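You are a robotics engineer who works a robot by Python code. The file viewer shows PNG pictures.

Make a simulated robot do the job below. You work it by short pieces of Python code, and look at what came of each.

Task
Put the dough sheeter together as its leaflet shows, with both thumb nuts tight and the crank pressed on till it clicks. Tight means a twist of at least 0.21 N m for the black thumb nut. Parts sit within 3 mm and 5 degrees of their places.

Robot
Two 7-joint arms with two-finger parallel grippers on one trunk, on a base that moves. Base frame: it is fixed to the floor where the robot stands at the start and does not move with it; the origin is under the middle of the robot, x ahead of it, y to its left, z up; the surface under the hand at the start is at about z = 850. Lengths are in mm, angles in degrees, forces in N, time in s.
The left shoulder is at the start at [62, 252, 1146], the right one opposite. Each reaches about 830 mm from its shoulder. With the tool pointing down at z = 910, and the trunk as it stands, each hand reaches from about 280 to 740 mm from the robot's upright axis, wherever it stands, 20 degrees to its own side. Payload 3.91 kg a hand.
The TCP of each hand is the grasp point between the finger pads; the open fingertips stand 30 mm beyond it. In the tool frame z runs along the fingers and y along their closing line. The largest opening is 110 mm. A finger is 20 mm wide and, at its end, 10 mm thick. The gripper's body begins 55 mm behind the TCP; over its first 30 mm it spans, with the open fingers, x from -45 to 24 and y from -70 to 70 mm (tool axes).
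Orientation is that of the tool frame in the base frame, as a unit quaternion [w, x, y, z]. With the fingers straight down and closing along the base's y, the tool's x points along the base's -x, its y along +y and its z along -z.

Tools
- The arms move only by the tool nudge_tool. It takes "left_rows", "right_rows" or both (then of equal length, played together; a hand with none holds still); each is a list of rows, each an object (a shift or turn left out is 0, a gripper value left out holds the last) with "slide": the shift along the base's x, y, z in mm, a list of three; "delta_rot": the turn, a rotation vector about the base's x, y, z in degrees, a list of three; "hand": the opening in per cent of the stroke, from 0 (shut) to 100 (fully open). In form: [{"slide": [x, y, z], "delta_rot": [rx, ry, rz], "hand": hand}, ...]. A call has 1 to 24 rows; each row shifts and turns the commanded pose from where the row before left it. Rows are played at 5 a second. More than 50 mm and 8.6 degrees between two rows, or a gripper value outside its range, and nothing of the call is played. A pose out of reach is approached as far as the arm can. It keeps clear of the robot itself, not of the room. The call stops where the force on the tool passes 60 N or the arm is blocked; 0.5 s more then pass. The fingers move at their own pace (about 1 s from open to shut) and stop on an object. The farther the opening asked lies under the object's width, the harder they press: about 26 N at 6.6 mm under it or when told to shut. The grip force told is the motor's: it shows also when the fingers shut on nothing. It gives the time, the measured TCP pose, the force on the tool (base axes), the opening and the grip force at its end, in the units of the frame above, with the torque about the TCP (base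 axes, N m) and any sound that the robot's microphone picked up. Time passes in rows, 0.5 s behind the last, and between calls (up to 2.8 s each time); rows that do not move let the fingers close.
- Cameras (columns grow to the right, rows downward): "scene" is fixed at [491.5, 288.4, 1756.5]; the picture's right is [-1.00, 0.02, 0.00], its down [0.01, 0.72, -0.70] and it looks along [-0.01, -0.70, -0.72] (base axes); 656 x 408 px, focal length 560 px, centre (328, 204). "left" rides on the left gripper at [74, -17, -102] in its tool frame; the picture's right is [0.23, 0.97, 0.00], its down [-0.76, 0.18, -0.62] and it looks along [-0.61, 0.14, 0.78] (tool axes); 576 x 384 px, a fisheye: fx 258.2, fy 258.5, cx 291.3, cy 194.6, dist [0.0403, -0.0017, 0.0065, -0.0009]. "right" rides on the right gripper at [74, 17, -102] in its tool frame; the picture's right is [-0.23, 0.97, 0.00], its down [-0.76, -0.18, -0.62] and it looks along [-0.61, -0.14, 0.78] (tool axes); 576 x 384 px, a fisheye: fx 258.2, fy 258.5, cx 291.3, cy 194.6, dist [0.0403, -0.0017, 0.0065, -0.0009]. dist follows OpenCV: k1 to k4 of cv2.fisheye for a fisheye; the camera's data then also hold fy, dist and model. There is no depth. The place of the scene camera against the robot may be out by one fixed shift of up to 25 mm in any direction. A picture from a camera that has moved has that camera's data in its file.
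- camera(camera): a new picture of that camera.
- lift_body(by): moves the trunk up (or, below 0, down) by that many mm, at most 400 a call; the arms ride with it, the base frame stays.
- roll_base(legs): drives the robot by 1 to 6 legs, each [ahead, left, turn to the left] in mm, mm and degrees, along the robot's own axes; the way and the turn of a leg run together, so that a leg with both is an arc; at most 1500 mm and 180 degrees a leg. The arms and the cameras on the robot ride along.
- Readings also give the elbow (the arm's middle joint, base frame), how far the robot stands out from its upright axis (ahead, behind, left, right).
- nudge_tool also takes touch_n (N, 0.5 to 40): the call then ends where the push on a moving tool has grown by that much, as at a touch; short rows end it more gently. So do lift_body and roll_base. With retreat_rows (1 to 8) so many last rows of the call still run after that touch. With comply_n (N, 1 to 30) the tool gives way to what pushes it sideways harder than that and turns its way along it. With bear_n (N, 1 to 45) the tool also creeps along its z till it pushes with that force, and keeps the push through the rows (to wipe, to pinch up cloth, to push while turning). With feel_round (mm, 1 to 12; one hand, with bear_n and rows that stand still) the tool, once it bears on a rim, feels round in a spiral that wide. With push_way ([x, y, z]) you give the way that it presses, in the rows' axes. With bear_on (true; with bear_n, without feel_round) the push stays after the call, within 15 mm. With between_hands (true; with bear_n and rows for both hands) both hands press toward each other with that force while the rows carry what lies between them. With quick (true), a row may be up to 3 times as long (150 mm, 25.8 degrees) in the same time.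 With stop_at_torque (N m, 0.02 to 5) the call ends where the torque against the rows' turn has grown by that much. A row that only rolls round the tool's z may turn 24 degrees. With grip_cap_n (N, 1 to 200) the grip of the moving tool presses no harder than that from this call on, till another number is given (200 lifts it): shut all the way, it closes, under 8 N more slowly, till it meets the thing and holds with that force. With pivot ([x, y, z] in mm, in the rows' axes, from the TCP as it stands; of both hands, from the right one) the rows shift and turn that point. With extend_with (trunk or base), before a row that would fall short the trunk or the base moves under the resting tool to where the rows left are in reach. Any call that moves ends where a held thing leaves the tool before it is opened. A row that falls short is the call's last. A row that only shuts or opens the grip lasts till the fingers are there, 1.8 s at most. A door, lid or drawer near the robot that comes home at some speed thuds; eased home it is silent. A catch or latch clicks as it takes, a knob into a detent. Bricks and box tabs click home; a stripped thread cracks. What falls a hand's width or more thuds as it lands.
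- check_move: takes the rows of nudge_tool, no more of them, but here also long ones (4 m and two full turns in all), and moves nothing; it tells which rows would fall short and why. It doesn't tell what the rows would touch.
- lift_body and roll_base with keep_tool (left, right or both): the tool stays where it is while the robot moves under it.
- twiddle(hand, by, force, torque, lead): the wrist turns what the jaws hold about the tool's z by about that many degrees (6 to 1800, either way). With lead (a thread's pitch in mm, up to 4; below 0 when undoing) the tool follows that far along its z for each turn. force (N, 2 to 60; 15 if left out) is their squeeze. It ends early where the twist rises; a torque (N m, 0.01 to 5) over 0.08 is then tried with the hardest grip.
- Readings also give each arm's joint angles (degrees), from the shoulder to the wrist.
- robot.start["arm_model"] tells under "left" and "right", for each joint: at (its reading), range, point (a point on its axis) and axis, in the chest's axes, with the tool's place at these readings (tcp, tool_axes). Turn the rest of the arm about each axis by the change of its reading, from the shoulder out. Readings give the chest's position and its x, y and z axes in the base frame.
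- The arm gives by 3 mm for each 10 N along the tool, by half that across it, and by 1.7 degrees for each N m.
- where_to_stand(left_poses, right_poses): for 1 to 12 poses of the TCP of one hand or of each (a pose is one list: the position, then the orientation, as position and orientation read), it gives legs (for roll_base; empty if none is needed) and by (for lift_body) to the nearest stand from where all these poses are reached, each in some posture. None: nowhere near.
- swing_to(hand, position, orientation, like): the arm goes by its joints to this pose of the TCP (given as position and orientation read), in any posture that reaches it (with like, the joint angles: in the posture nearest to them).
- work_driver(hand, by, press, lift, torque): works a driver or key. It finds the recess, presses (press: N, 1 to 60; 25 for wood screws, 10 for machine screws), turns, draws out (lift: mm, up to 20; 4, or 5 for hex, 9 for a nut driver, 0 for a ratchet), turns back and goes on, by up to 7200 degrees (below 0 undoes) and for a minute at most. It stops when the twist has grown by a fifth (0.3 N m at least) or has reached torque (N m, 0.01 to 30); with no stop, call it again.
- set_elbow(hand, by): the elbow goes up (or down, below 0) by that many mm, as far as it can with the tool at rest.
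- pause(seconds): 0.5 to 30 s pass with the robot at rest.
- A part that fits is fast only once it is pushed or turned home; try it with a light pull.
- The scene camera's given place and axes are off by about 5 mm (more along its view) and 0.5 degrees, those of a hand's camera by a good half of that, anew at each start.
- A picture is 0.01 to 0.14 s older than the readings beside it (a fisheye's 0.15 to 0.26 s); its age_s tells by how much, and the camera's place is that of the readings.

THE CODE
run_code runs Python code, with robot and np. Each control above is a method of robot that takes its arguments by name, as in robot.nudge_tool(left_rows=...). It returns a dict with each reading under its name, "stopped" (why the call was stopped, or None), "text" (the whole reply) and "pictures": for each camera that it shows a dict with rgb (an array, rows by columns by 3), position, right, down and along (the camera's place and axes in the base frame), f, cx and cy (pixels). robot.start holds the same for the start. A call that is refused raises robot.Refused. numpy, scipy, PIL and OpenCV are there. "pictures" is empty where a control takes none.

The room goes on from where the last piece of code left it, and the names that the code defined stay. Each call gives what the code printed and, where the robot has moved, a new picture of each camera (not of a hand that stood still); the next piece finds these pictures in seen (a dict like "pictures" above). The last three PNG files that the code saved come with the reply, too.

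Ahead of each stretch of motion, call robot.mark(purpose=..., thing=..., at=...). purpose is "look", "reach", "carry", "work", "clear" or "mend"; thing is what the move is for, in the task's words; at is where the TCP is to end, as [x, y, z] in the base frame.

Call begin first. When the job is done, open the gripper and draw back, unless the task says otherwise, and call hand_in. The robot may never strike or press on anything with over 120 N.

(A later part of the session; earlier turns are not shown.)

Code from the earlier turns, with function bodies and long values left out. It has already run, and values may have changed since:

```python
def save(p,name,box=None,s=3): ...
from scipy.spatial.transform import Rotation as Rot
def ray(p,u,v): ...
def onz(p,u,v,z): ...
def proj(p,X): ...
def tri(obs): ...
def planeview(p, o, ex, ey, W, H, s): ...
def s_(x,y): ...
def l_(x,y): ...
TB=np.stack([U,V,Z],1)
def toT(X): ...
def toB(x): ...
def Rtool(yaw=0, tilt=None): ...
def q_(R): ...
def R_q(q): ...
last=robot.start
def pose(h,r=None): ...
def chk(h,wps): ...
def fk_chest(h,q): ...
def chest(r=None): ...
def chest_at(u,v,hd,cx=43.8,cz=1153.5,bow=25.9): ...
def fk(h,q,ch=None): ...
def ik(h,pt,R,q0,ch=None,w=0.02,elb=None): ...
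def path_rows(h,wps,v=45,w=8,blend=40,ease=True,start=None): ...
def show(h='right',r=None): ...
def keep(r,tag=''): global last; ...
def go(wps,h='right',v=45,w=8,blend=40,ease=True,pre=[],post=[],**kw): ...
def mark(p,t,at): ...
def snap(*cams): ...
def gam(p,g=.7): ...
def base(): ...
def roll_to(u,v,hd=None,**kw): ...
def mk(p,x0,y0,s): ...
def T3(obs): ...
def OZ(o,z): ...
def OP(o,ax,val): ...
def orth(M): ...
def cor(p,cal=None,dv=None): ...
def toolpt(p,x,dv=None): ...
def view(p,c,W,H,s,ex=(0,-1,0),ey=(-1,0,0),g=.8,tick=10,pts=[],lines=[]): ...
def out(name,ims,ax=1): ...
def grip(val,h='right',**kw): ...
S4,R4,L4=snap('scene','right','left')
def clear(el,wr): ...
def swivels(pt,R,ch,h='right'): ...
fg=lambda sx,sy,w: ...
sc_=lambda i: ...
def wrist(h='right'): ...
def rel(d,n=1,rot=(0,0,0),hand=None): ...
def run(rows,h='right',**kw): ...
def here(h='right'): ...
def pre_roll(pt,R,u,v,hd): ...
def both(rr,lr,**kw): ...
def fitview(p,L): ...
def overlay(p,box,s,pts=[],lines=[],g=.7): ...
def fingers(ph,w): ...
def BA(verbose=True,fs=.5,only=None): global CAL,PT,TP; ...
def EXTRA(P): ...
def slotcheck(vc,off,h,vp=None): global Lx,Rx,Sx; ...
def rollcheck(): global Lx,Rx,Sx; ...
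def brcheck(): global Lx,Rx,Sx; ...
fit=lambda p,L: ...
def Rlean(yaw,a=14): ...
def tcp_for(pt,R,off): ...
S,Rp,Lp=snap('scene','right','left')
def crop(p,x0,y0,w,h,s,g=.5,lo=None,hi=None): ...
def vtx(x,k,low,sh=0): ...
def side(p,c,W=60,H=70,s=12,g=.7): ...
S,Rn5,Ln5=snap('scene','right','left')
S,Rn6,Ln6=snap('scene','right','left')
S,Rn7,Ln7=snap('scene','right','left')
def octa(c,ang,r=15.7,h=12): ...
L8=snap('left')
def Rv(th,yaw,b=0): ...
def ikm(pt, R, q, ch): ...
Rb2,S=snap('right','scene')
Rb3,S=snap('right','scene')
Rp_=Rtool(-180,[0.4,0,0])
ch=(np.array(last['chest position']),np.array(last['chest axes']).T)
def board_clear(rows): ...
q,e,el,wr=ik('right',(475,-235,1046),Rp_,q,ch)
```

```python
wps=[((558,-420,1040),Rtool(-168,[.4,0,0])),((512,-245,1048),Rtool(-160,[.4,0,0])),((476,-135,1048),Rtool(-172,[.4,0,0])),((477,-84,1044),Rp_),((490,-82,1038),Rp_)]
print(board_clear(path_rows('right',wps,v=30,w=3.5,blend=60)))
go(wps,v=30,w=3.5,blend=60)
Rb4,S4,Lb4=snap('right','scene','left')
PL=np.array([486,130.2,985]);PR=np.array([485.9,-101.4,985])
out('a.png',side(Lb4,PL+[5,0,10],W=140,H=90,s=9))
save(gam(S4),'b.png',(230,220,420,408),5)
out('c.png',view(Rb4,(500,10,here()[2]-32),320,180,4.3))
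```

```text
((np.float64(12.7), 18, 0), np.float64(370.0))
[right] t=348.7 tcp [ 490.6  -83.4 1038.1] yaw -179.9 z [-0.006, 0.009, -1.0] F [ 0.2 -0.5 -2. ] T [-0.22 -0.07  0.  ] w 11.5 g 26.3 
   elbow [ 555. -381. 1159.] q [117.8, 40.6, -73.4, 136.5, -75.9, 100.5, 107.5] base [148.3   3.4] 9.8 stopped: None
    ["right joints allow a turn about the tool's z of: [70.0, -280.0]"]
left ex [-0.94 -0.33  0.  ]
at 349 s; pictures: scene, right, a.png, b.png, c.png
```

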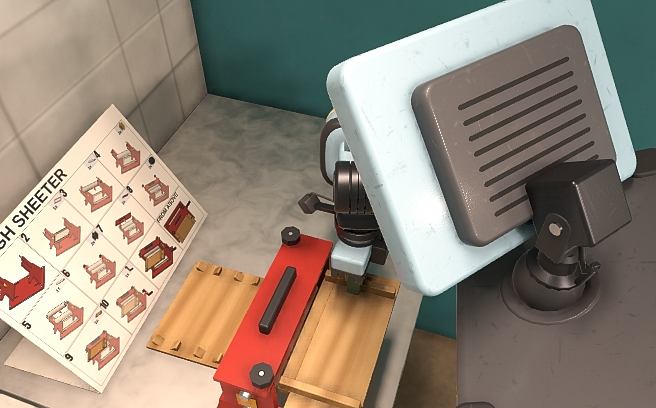

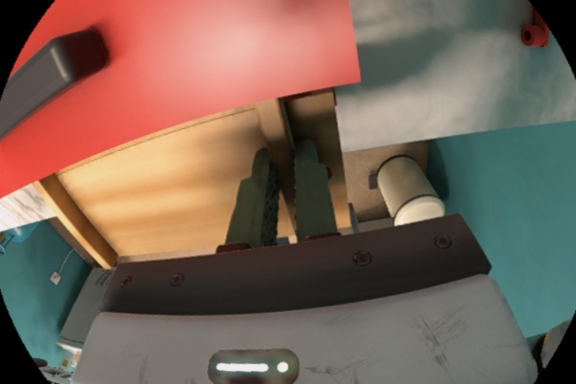

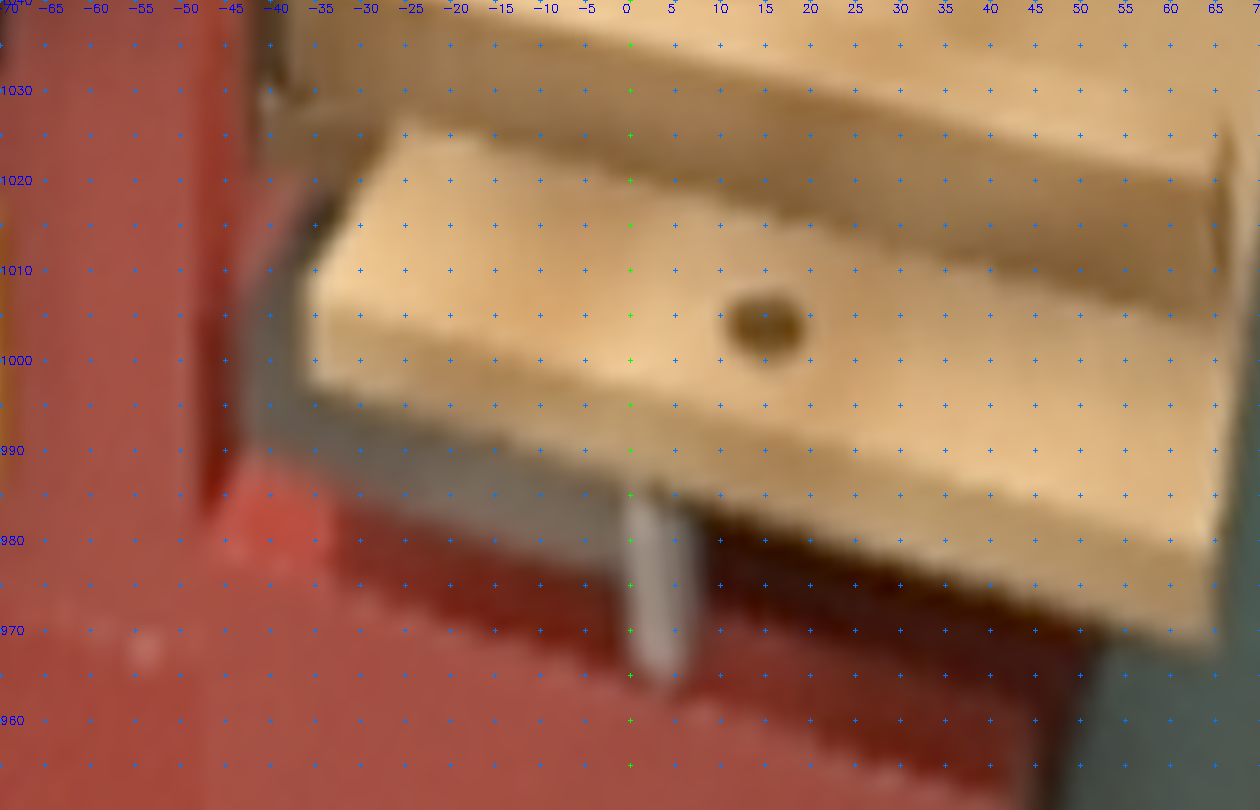

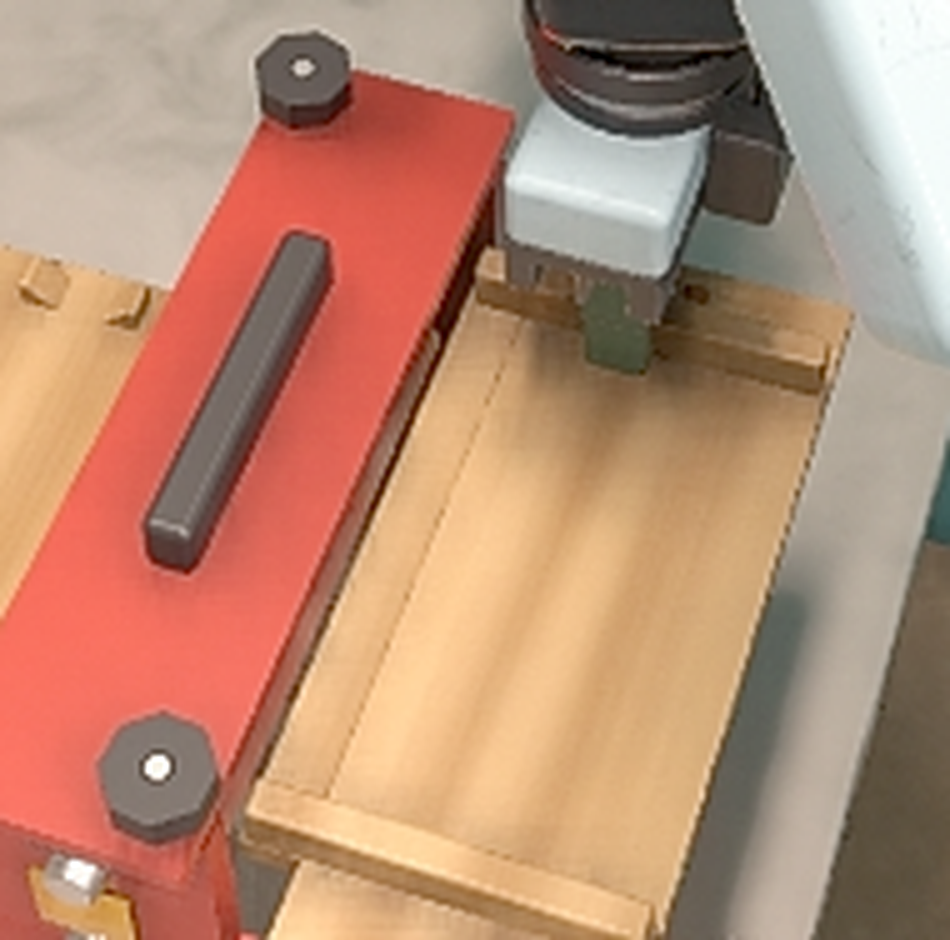

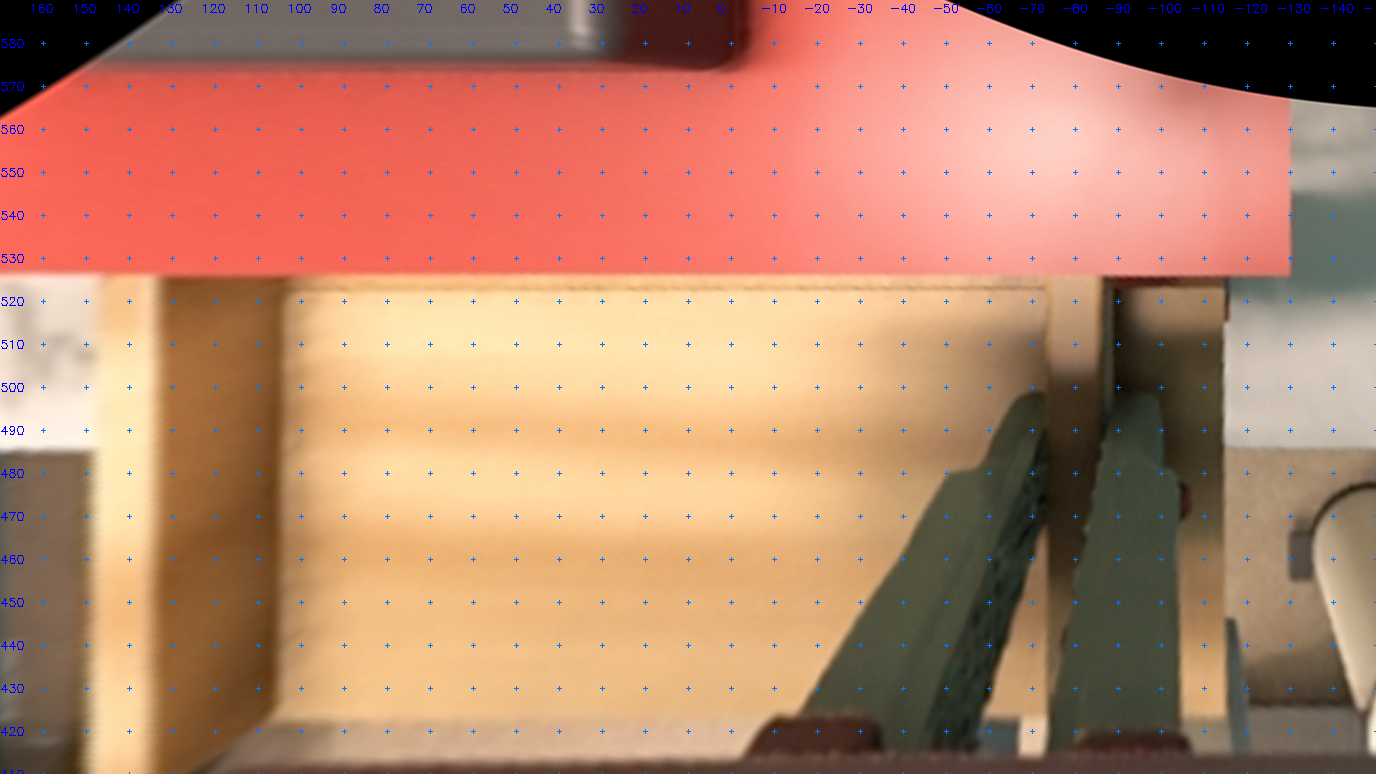

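```python
s_=mk(S4,230,220,5)
print('bridge corner scene',OZ(s_(513,116),1051),OZ(s_(185,878),1051),'studs',OZ(s_(303,68),1072.5),OZ(s_(157,768),1072.5))
q=cor(Rb4);X=np.array([526.2,-130,here()[2]-32]);d=X-q['position'];print('bridge corner hand',q['position']+d*(1051-q['position'][2])/d[2],q['position'])
for z in (1003,1005,1007):print(z,'R hole',OZ(s_(695,294),z),'rear right corner',OZ(s_(852,312),z),'seam left',OZ(s_(328,797),z),'ear',OZ(s_(298,866),z))
print({k:np.round(v,1) for k,v in PT.items()})
out('a.png',view(S4,(490,10,1005),300,170,4.6,pts=[(485.9,-101.4,1005),(486,130.2,1005)]))
out('b.png',overlay(Lb4,(150,0,350,160),6,pts=list(PT.values())))
```

```text
bridge corner scene [ 542.2 -119.8 1051. ] [ 541.8  147.4 1051. ] studs [ 605.2 -100.3 1072.5] [ 554.5  131.2 1072.5]
bridge corner hand [ 539.29 -120.99 1051.  ] [ 564.27 -103.79 1136.66]
1003 R hole [ 475.3 -105.8 1003. ] rear right corner [ 425.7 -115.2 1003. ] seam left [ 525.4   93.5 1003. ] ear [ 526.   115.1 1003. ]
1005 R hole [ 475.  -104.4 1005. ] rear right corner [ 425.5 -113.7 1005. ] seam left [ 525.    94.4 1005. ] ear [ 525.5  115.9 1005. ]
1007 R hole [ 474.7 -103.  1007. ] rear right corner [ 425.3 -112.3 1007. ] seam left [ 524.6   95.3 1007. ] ear [ 525.1  116.7 1007. ]
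{'plate hole R': array([ 743.2, -473. ,  855.1]), 'plate hole L': array([ 665. , -250.5,  855. ]), 'plate FR': array([ 756.6, -490.4,  854.8]), 'plate NR': array([ 682.9, -499.5,  855. ]), 'plate FL': array([ 724.9, -223.6,  855.4]), 'wood hole L': array([ 844.9, -343.7,  857.4]), 'wood NL': array([ 795.7, -331.7,  855.8]), 'wood NR': array([ 794.5, -587.3,  856.3]), 'wood ear FL': array([ 894.1, -331.2,  857.4]), 'rail near in': array([ 798. , -368.7,  872.9]), 'rail far in': array([ 910.4, -368.3,  874.7]), 'near nut': array([ 478.8, -630.6,  866. ]), 'far nut': array([ 965.2, -627.3,  866.1]), 'tab FR': array([ 388.9, -666.9,  847.3]), 'tab BR': array([1083.1, -671.9,  847.3]), 'brass2': array([ 605.6, -537.8,  879.7]), 'brass1': array([ 425.5, -534.9,  879.3]), 'black near': array([ 567.4, -250.7,  872.4]), 'black far': array([ 741.6, -586. ,  871.5]), 'bolt NR': array([ 475. , -119.2,  864.2]), 'bolt NL': array([476.2, 148.1, 864.1]), 'bolt FL': array([645.4, 147.2, 864.1]), 'stud R': array([ 605.7, -101.9, 1069.3]), 'stud L': array([ 555.3,  129.3, 1069.2]), 'pin R': array([ 485.9, -101.4,  984.5]), 'pin L': array([486. , 130.2, 985.6]), 'RF in front': array([ 540.8,  -96.4, 1044.9]), 'RF in back': array([ 570.2,  -96.1, 1044.3]), 'RF out front': array([ 541.5, -107.9, 1044.8]), 'RF out back': array([ 569.9, -107. , 1045.1]), 'LB out back': array([ 620.3,  135.1, 1044.3]), 'LB out front': array([ 590.6,  134. , 1043.9]), 'LB in back': array([ 620.7,  124.2, 1044.5]), 'LB in front': array([ 591.4,  123.2, 1044. ]), 'guide RB': array([638.3, -56.4, 863. ]), 'guide RF': array([521.2, -56.9, 861.5]), 'tray NR': array([ 946.2, -486.7,  869.3]), 'tray FR': array([1048.4, -489.2,  868.2]), 'roller1 L': array([712.3,  84.1, 883.4]), 'roller2 L': array([790.4,  85.7, 885.1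]), 'socket': array([ 525.6, -383.5,  861.9]), 'lf c': array([ 874.1, -265.2,  852.7]), 'lf b1': array([859.5,  45.8, 865.3]), 'lf b2': array([864.6, -53.4, 865.3]), 'lf b3': array([ 871.9, -156.7,  860.5]), 'lf m1': array([901.5,  48.5, 939.7]), 'lf m2': array([905.7, -50.8, 939.4]), 'lf m3': array([ 908.4, -147.7,  941.9]), 'lf m4': array([ 909.3, -240.7,  946.6])}
at 349 s; pictures: a.png, b.png
```

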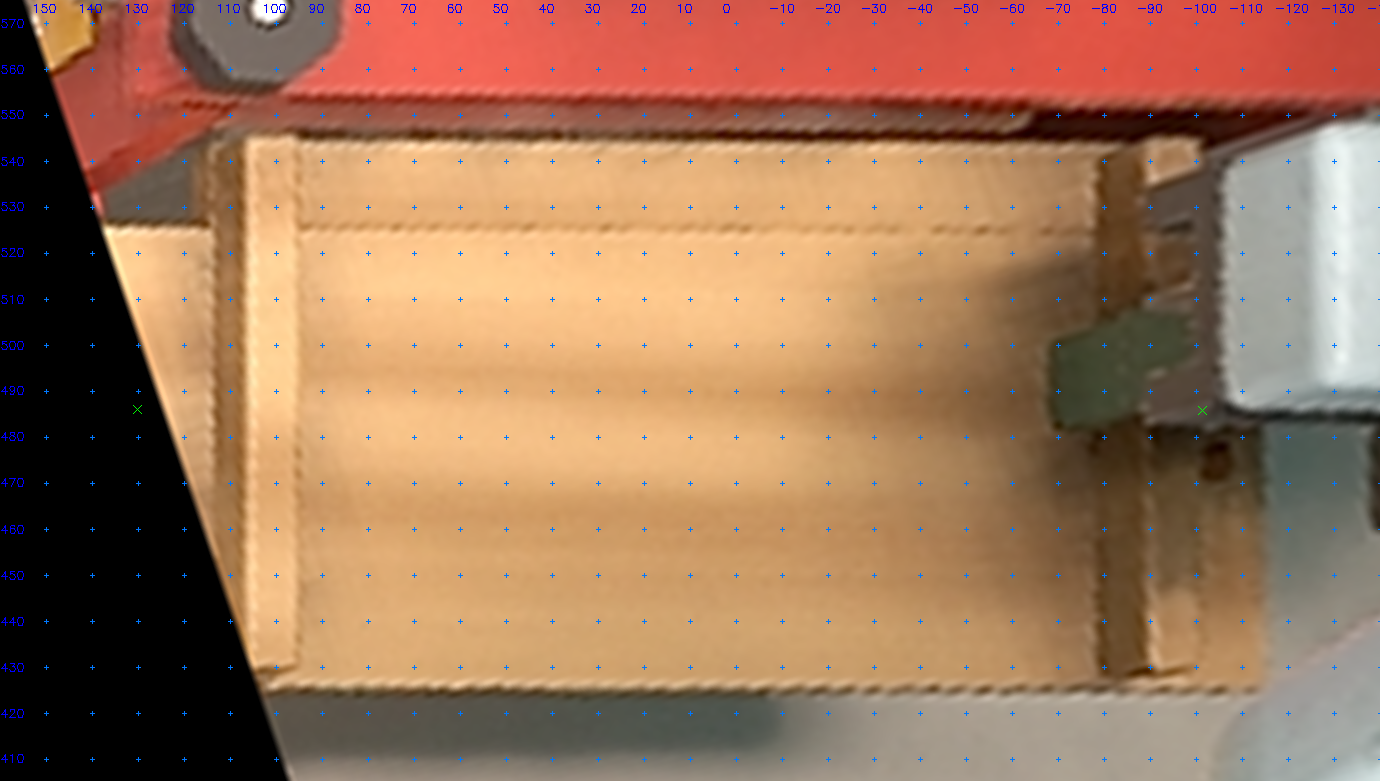

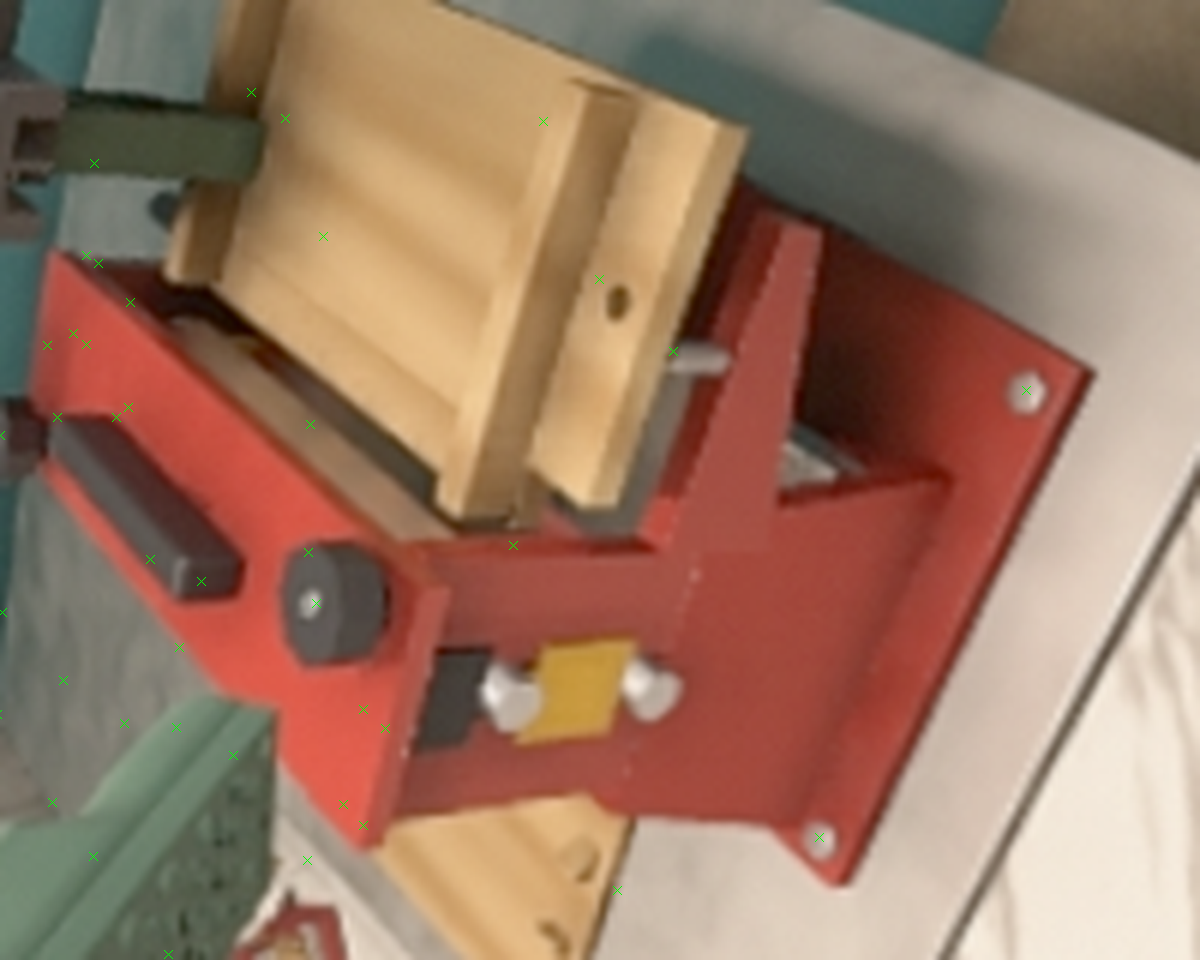

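```python
run(rel([11,1,-8],2))
Rb5,S5,Lb5=snap('right','scene','left')
out('a.png',side(Lb5,PL+[0,0,0],W=100,H=60,s=12))
out('b.png',view(S5,(490,10,here()[2]-32),300,170,4.6,pts=[(485.9,-101.4,here()[2]-32)]))
out('c.png',[view(Rb5,(500,-100,here()[2]-32),70,90,9,tick=5),view(Rb5,(530,-100,1051),70,90,9,tick=5)])
```

```text
[right] t=349.6 tcp [ 501.6  -81.4 1029.1] yaw -179.9 z [-0.006, 0.009, -1.0] F [-0.1 -0.3 -1.5] T [-0.2  -0.03 -0.02] w 11.5 g 25.8 
   elbow [ 552. -381. 1152.] q [116.5, 40.8, -74.3, 135.0, -78.2, 100.4, 105.4] base [148.2   3.4] 9.8 stopped: None
    ["right joints allow a turn about the tool's z of: [70.0, -280.0]"]
left ex [-0.95 -0.31  0.  ]
at 350 s; pictures: scene, right, a.png, b.png, c.png
```

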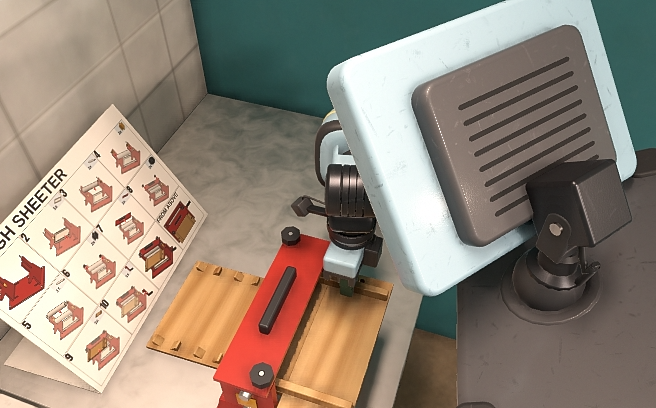

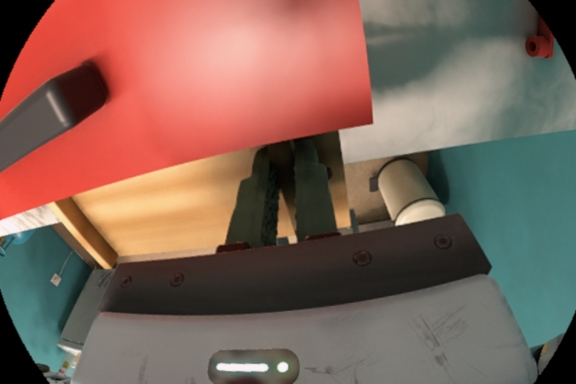

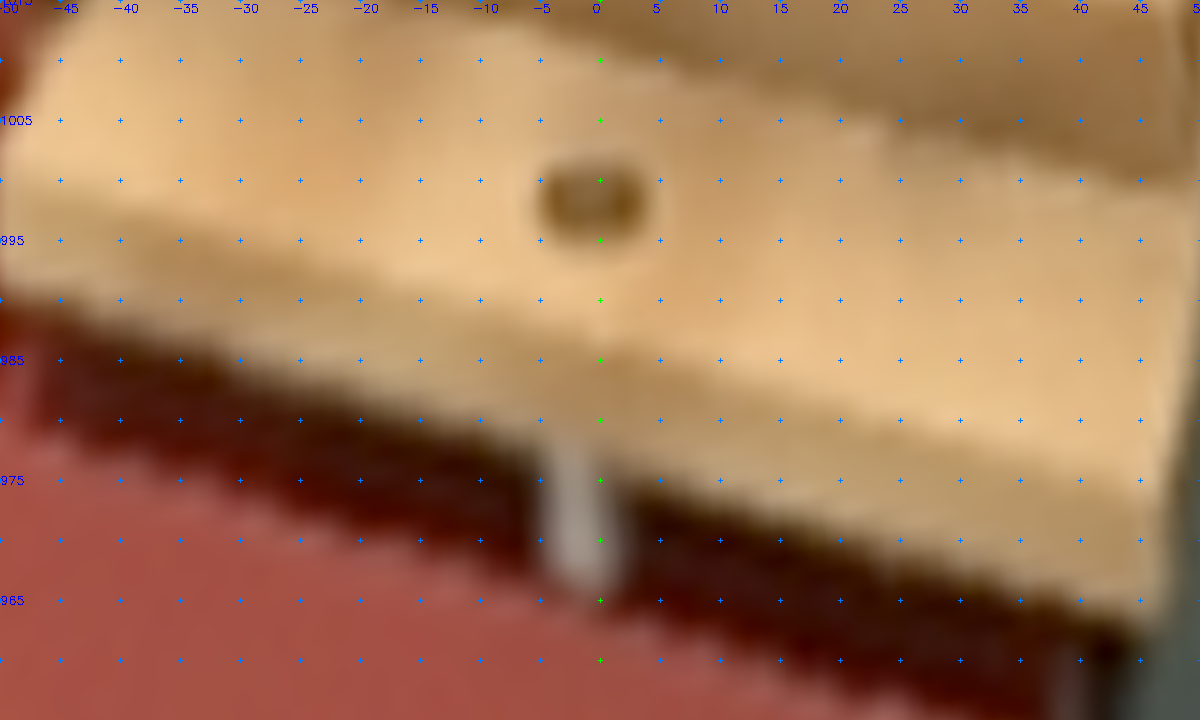

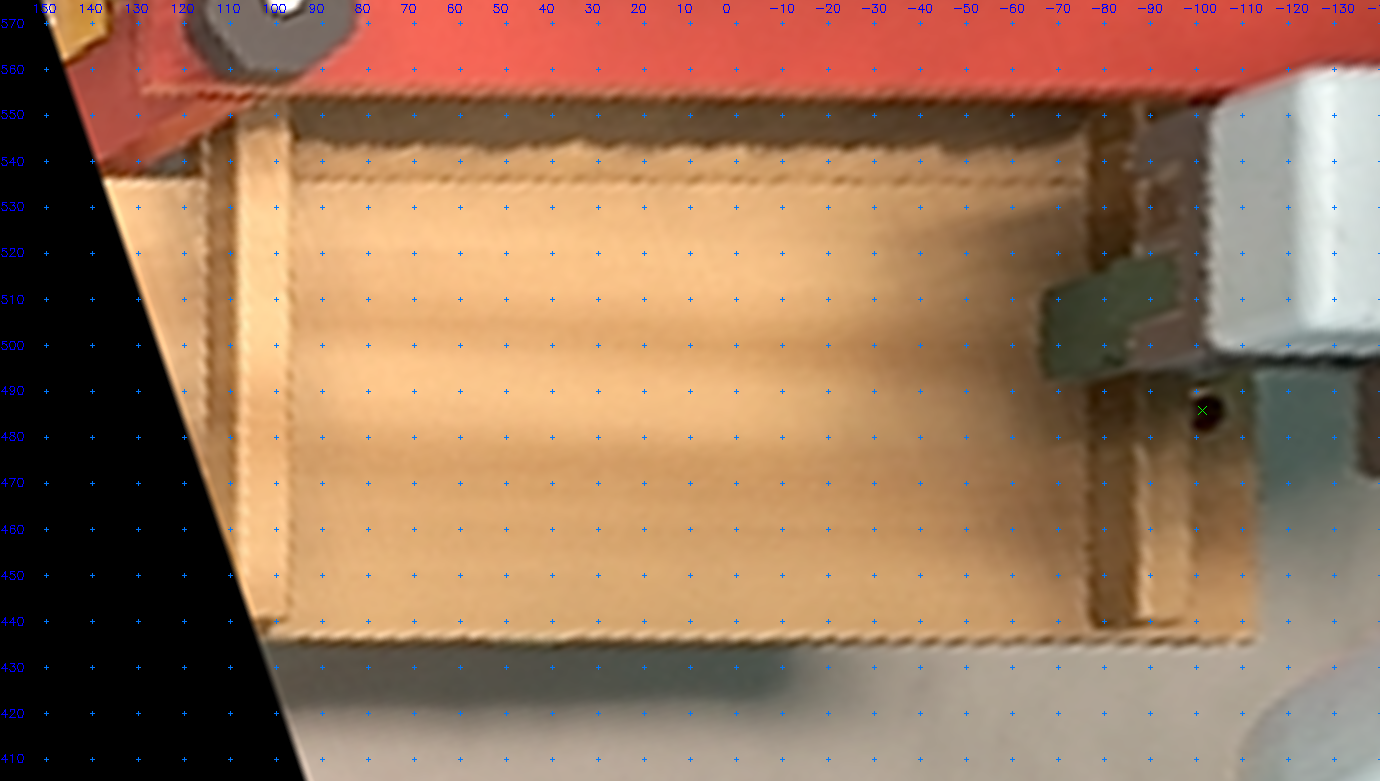

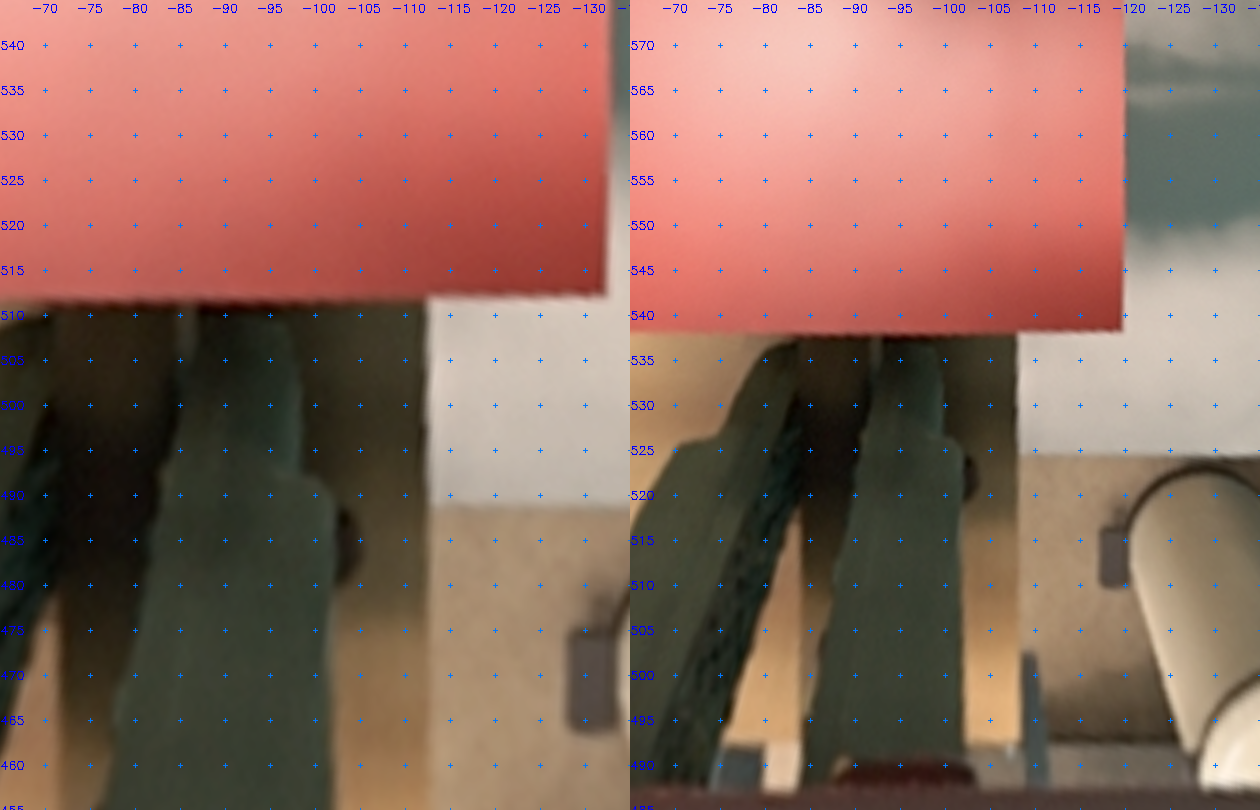

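```python
run(rel([0.8,0,-2],1)+rel([0,0,-6],2)+rel([0,0,-16],4),touch_n=3)
Rb6,S6,Lb6=snap('right','scene','left')
out('a.png',side(Lb6,PL+[0,0,-5],W=100,H=60,s=12))
out('b.png',view(S6,(490,10,here()[2]-32),300,170,4.6,pts=[(485.9,-101.4,here()[2]-32)]))
```

```text
[right] t=350.6 tcp [ 502.4  -82.2 1027.6] yaw 180.0 z [-0.004, 0.009, -1.0] F [-0.8  0.5 -2.8] T [-0.23 -0.01 -0.02] w 11.5 g 26.1 
   elbow [ 554. -382. 1155.] q [116.4, 40.9, -74.4, 134.9, -78.4, 100.4, 105.1] base [148.2   3.4] 9.8 stopped: stopped in row 3 (right hand): the force on the tool changed by as much as was asked; the commanded pose now lies on the row's line, as far along as the tool got
    ["right joints allow a turn about the tool's z of: [70.0, -280.0]", "stopped in row 3 (right hand): the force on the tool changed by as much as was asked; the commanded pose now lies on the row's line, as far along as the tool got"]
left ex [-0.95 -0.31  0.  ]
at 351 s; pictures: scene, a.png, b.png
```

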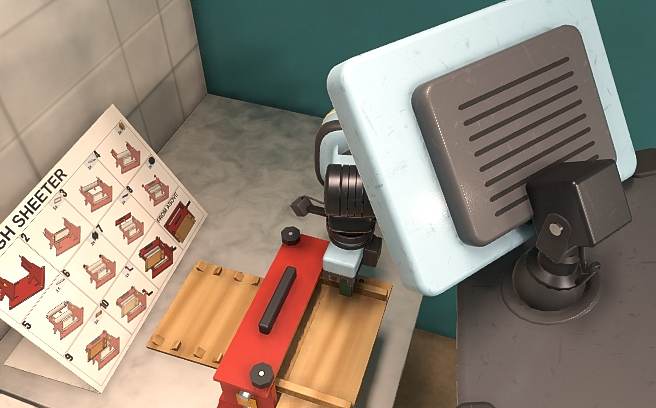

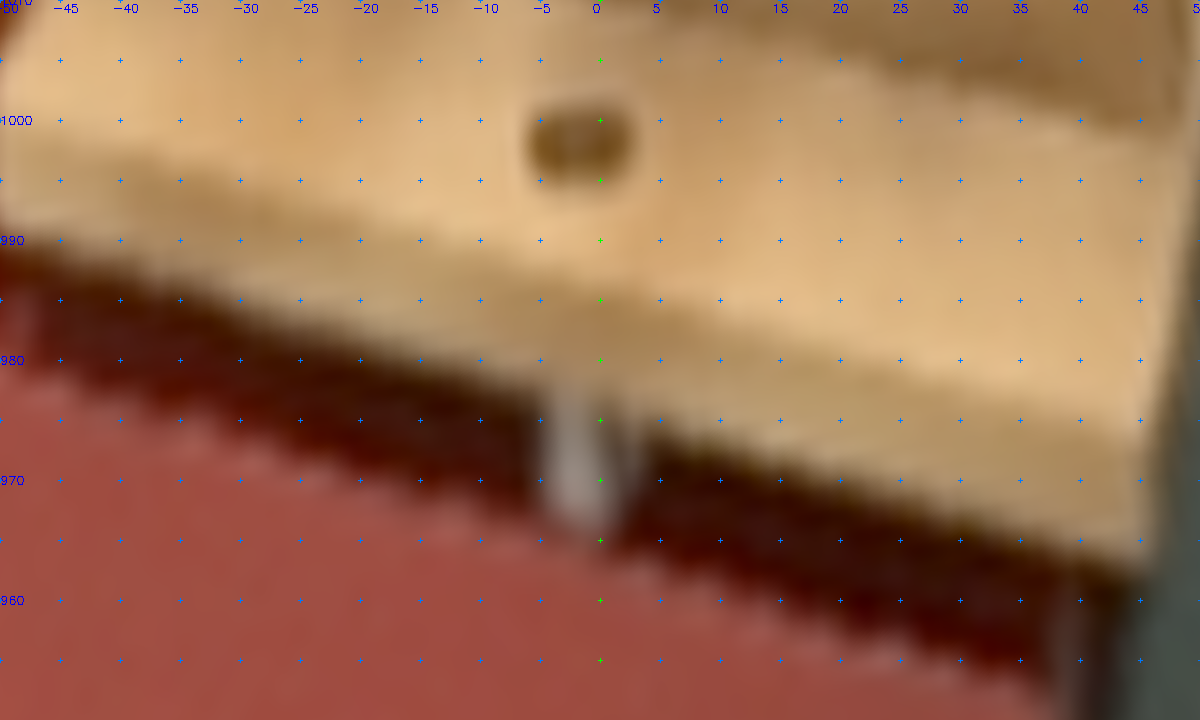

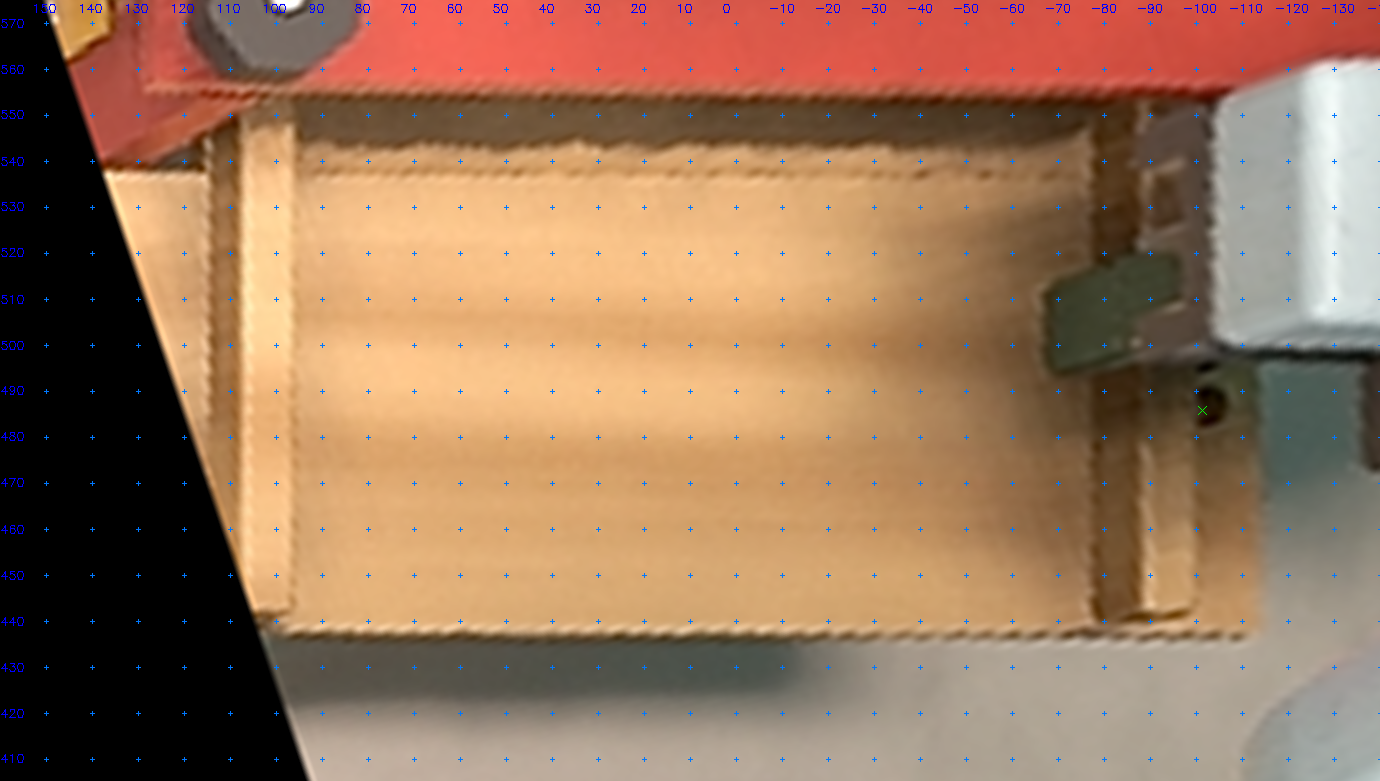

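```python
run(rel([-0.8,1.4,0],1)+rel([0,0,-6],3)+rel([0,0,-16],4),touch_n=3)
Rb7,S7,Lb7=snap('right','scene','left')
out('a.png',side(Lb7,PL+[0,0,-5],W=100,H=60,s=12))
out('b.png',view(S7,(490,10,here()[2]-32),300,170,4.6,pts=[(485.9,-101.4,here()[2]-32)]))
```

```text
[right] t=351.9 tcp [ 500.7  -80.  1025. ] yaw 180.0 z [-0.004, 0.011, -1.0] F [-0.1  0.5 -1.9] T [-0.2   0.02  0.  ] w 11.5 g 26.1 
   elbow [ 553. -379. 1151.] q [116.1, 40.7, -74.5, 135.1, -78.7, 100.3, 105.4] base [148.3   3.4] 9.8 stopped: stopped in row 4 (right hand): the force on the tool changed by as much as was asked; the commanded pose now lies on the row's line, as far along as the tool got
    ["right joints allow a turn about the tool's z of: [70.0, -280.0]", "stopped in row 4 (right hand): the force on the tool changed by as much as was asked; the commanded pose now lies on the row's line, as far along as the tool got"]
left ex [-0.95 -0.31  0.  ]
at 352 s; pictures: scene, a.png, b.png
```

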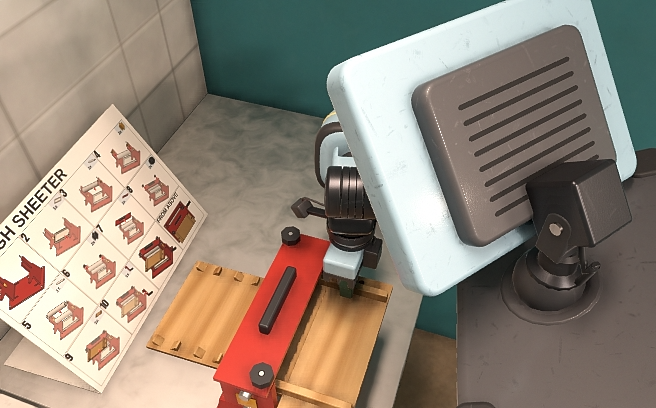

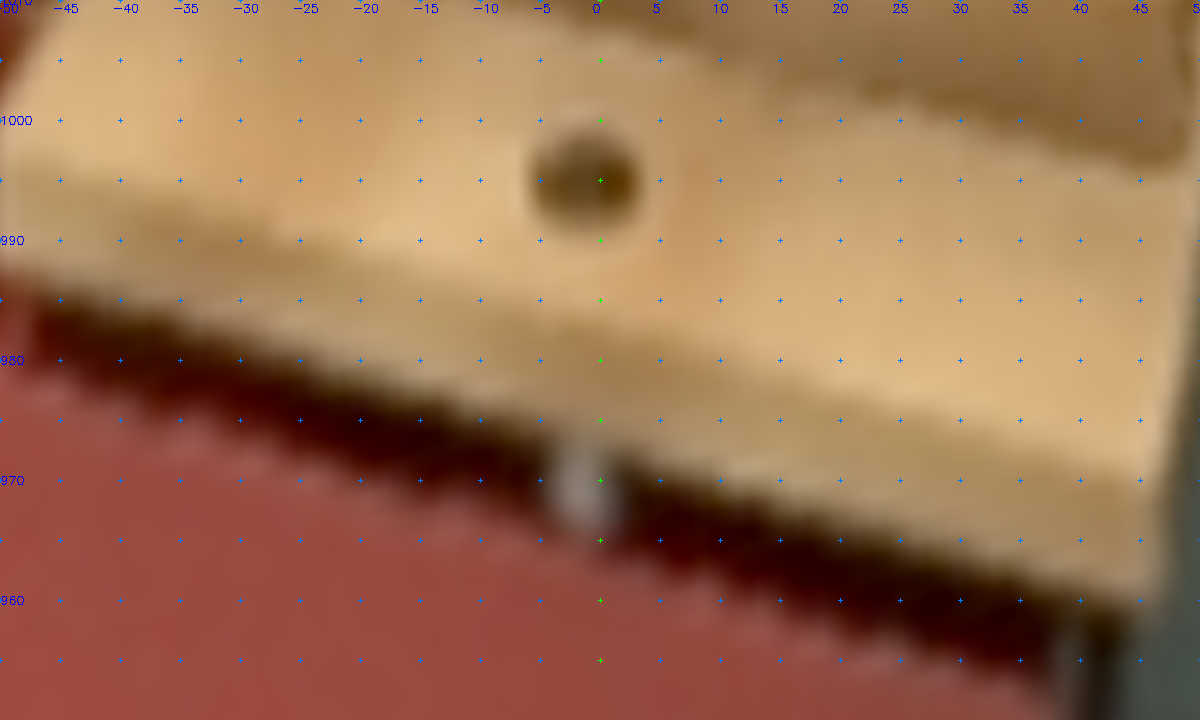

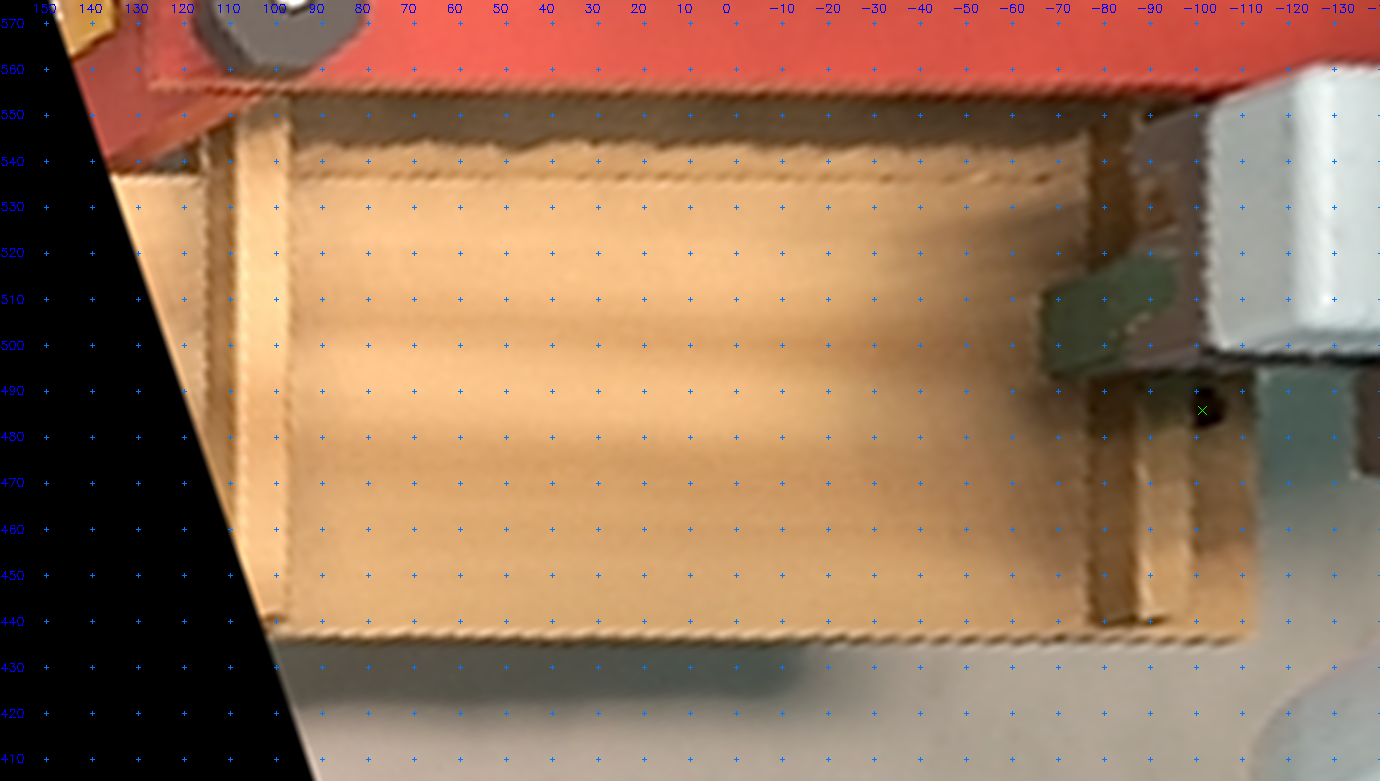

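```python
ims=[side(Lp,PL+[0,0,-5],W=30,H=40,s=12),side(L8,PL+[0,0,-5],W=30,H=40,s=12),side(Rn5,PL+[0,0,-5],W=30,H=40,s=12),side(Rn5,PR+[0,0,-5],W=30,H=40,s=12)]
out('a.png',ims)
out('b.png',[view(Rn5,PL,40,40,12,tick=5),view(Rn6,PL,40,40,12,tick=5),view(Rn7,PL,40,40,12,tick=5)])
```

```text
left ex [-0.97 -0.26  0.  ]
left ex [-0.95 -0.3   0.  ]
right ex [-0.51 -0.86  0.  ]
right ex [-1.   -0.02  0.  ]
at 352 s; pictures: a.png, b.png
```

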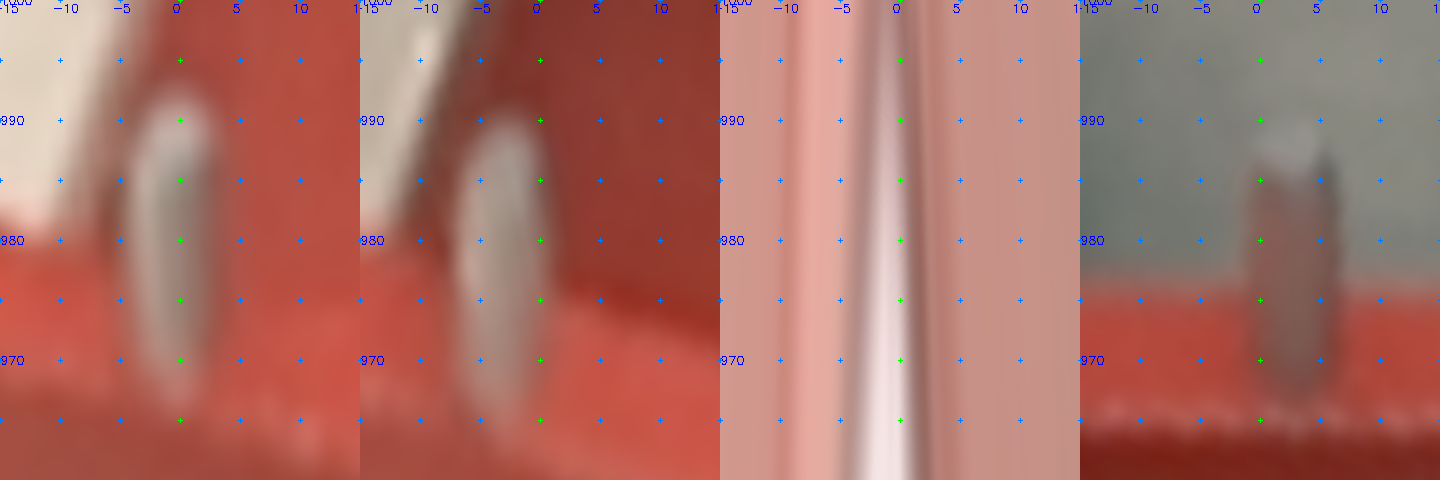

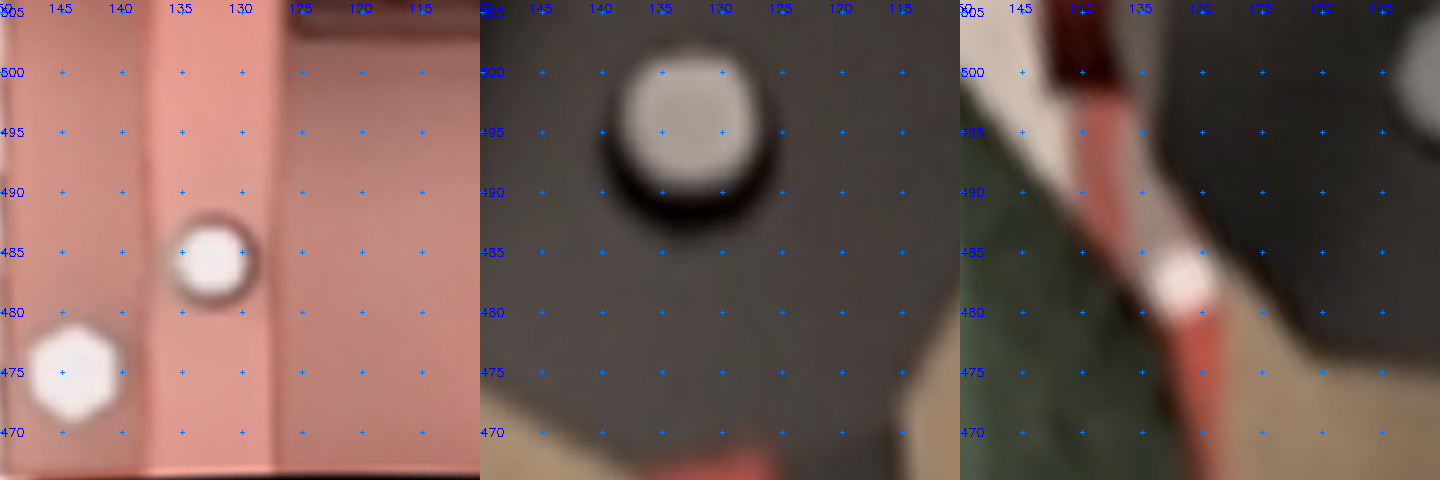

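```python
run(rel([0,0,-18],7),touch_n=7,comply_n=1.5)
Rb8,S8,Lb8=snap('right','scene','left')
out('a.png',side(Lb8,PL+[0,0,-5],W=100,H=60,s=12))
out('b.png',view(S8,(490,10,here()[2]-32),300,170,4.6,pts=[(485.9,-101.4,here()[2]-32)]))
```

```text
[right] t=353.9 tcp [ 501.7  -80.9 1012.9] yaw 180.0 z [-0.004, 0.011, -1.0] F [-0.2  0.5 -1.7] T [-0.26 -0.03  0.02] w 11.5 g 26.5 
   elbow [ 555. -381. 1144.] q [114.4, 40.9, -75.7, 135.7, -81.3, 99.5, 105.4] base [148.3   3.4] 9.8 stopped: stopped in row 7 (right hand): the force on the tool changed by as much as was asked; the commanded pose now lies on the row's line, as far along as the tool got
    ["right joints allow a turn about the tool's z of: [70.0, -270.0]", "stopped in row 7 (right hand): the force on the tool changed by as much as was asked; the commanded pose now lies on the row's line, as far along as the tool got"]
left ex [-0.95 -0.31  0.  ]
at 354 s; pictures: scene, right, a.png, b.png
```

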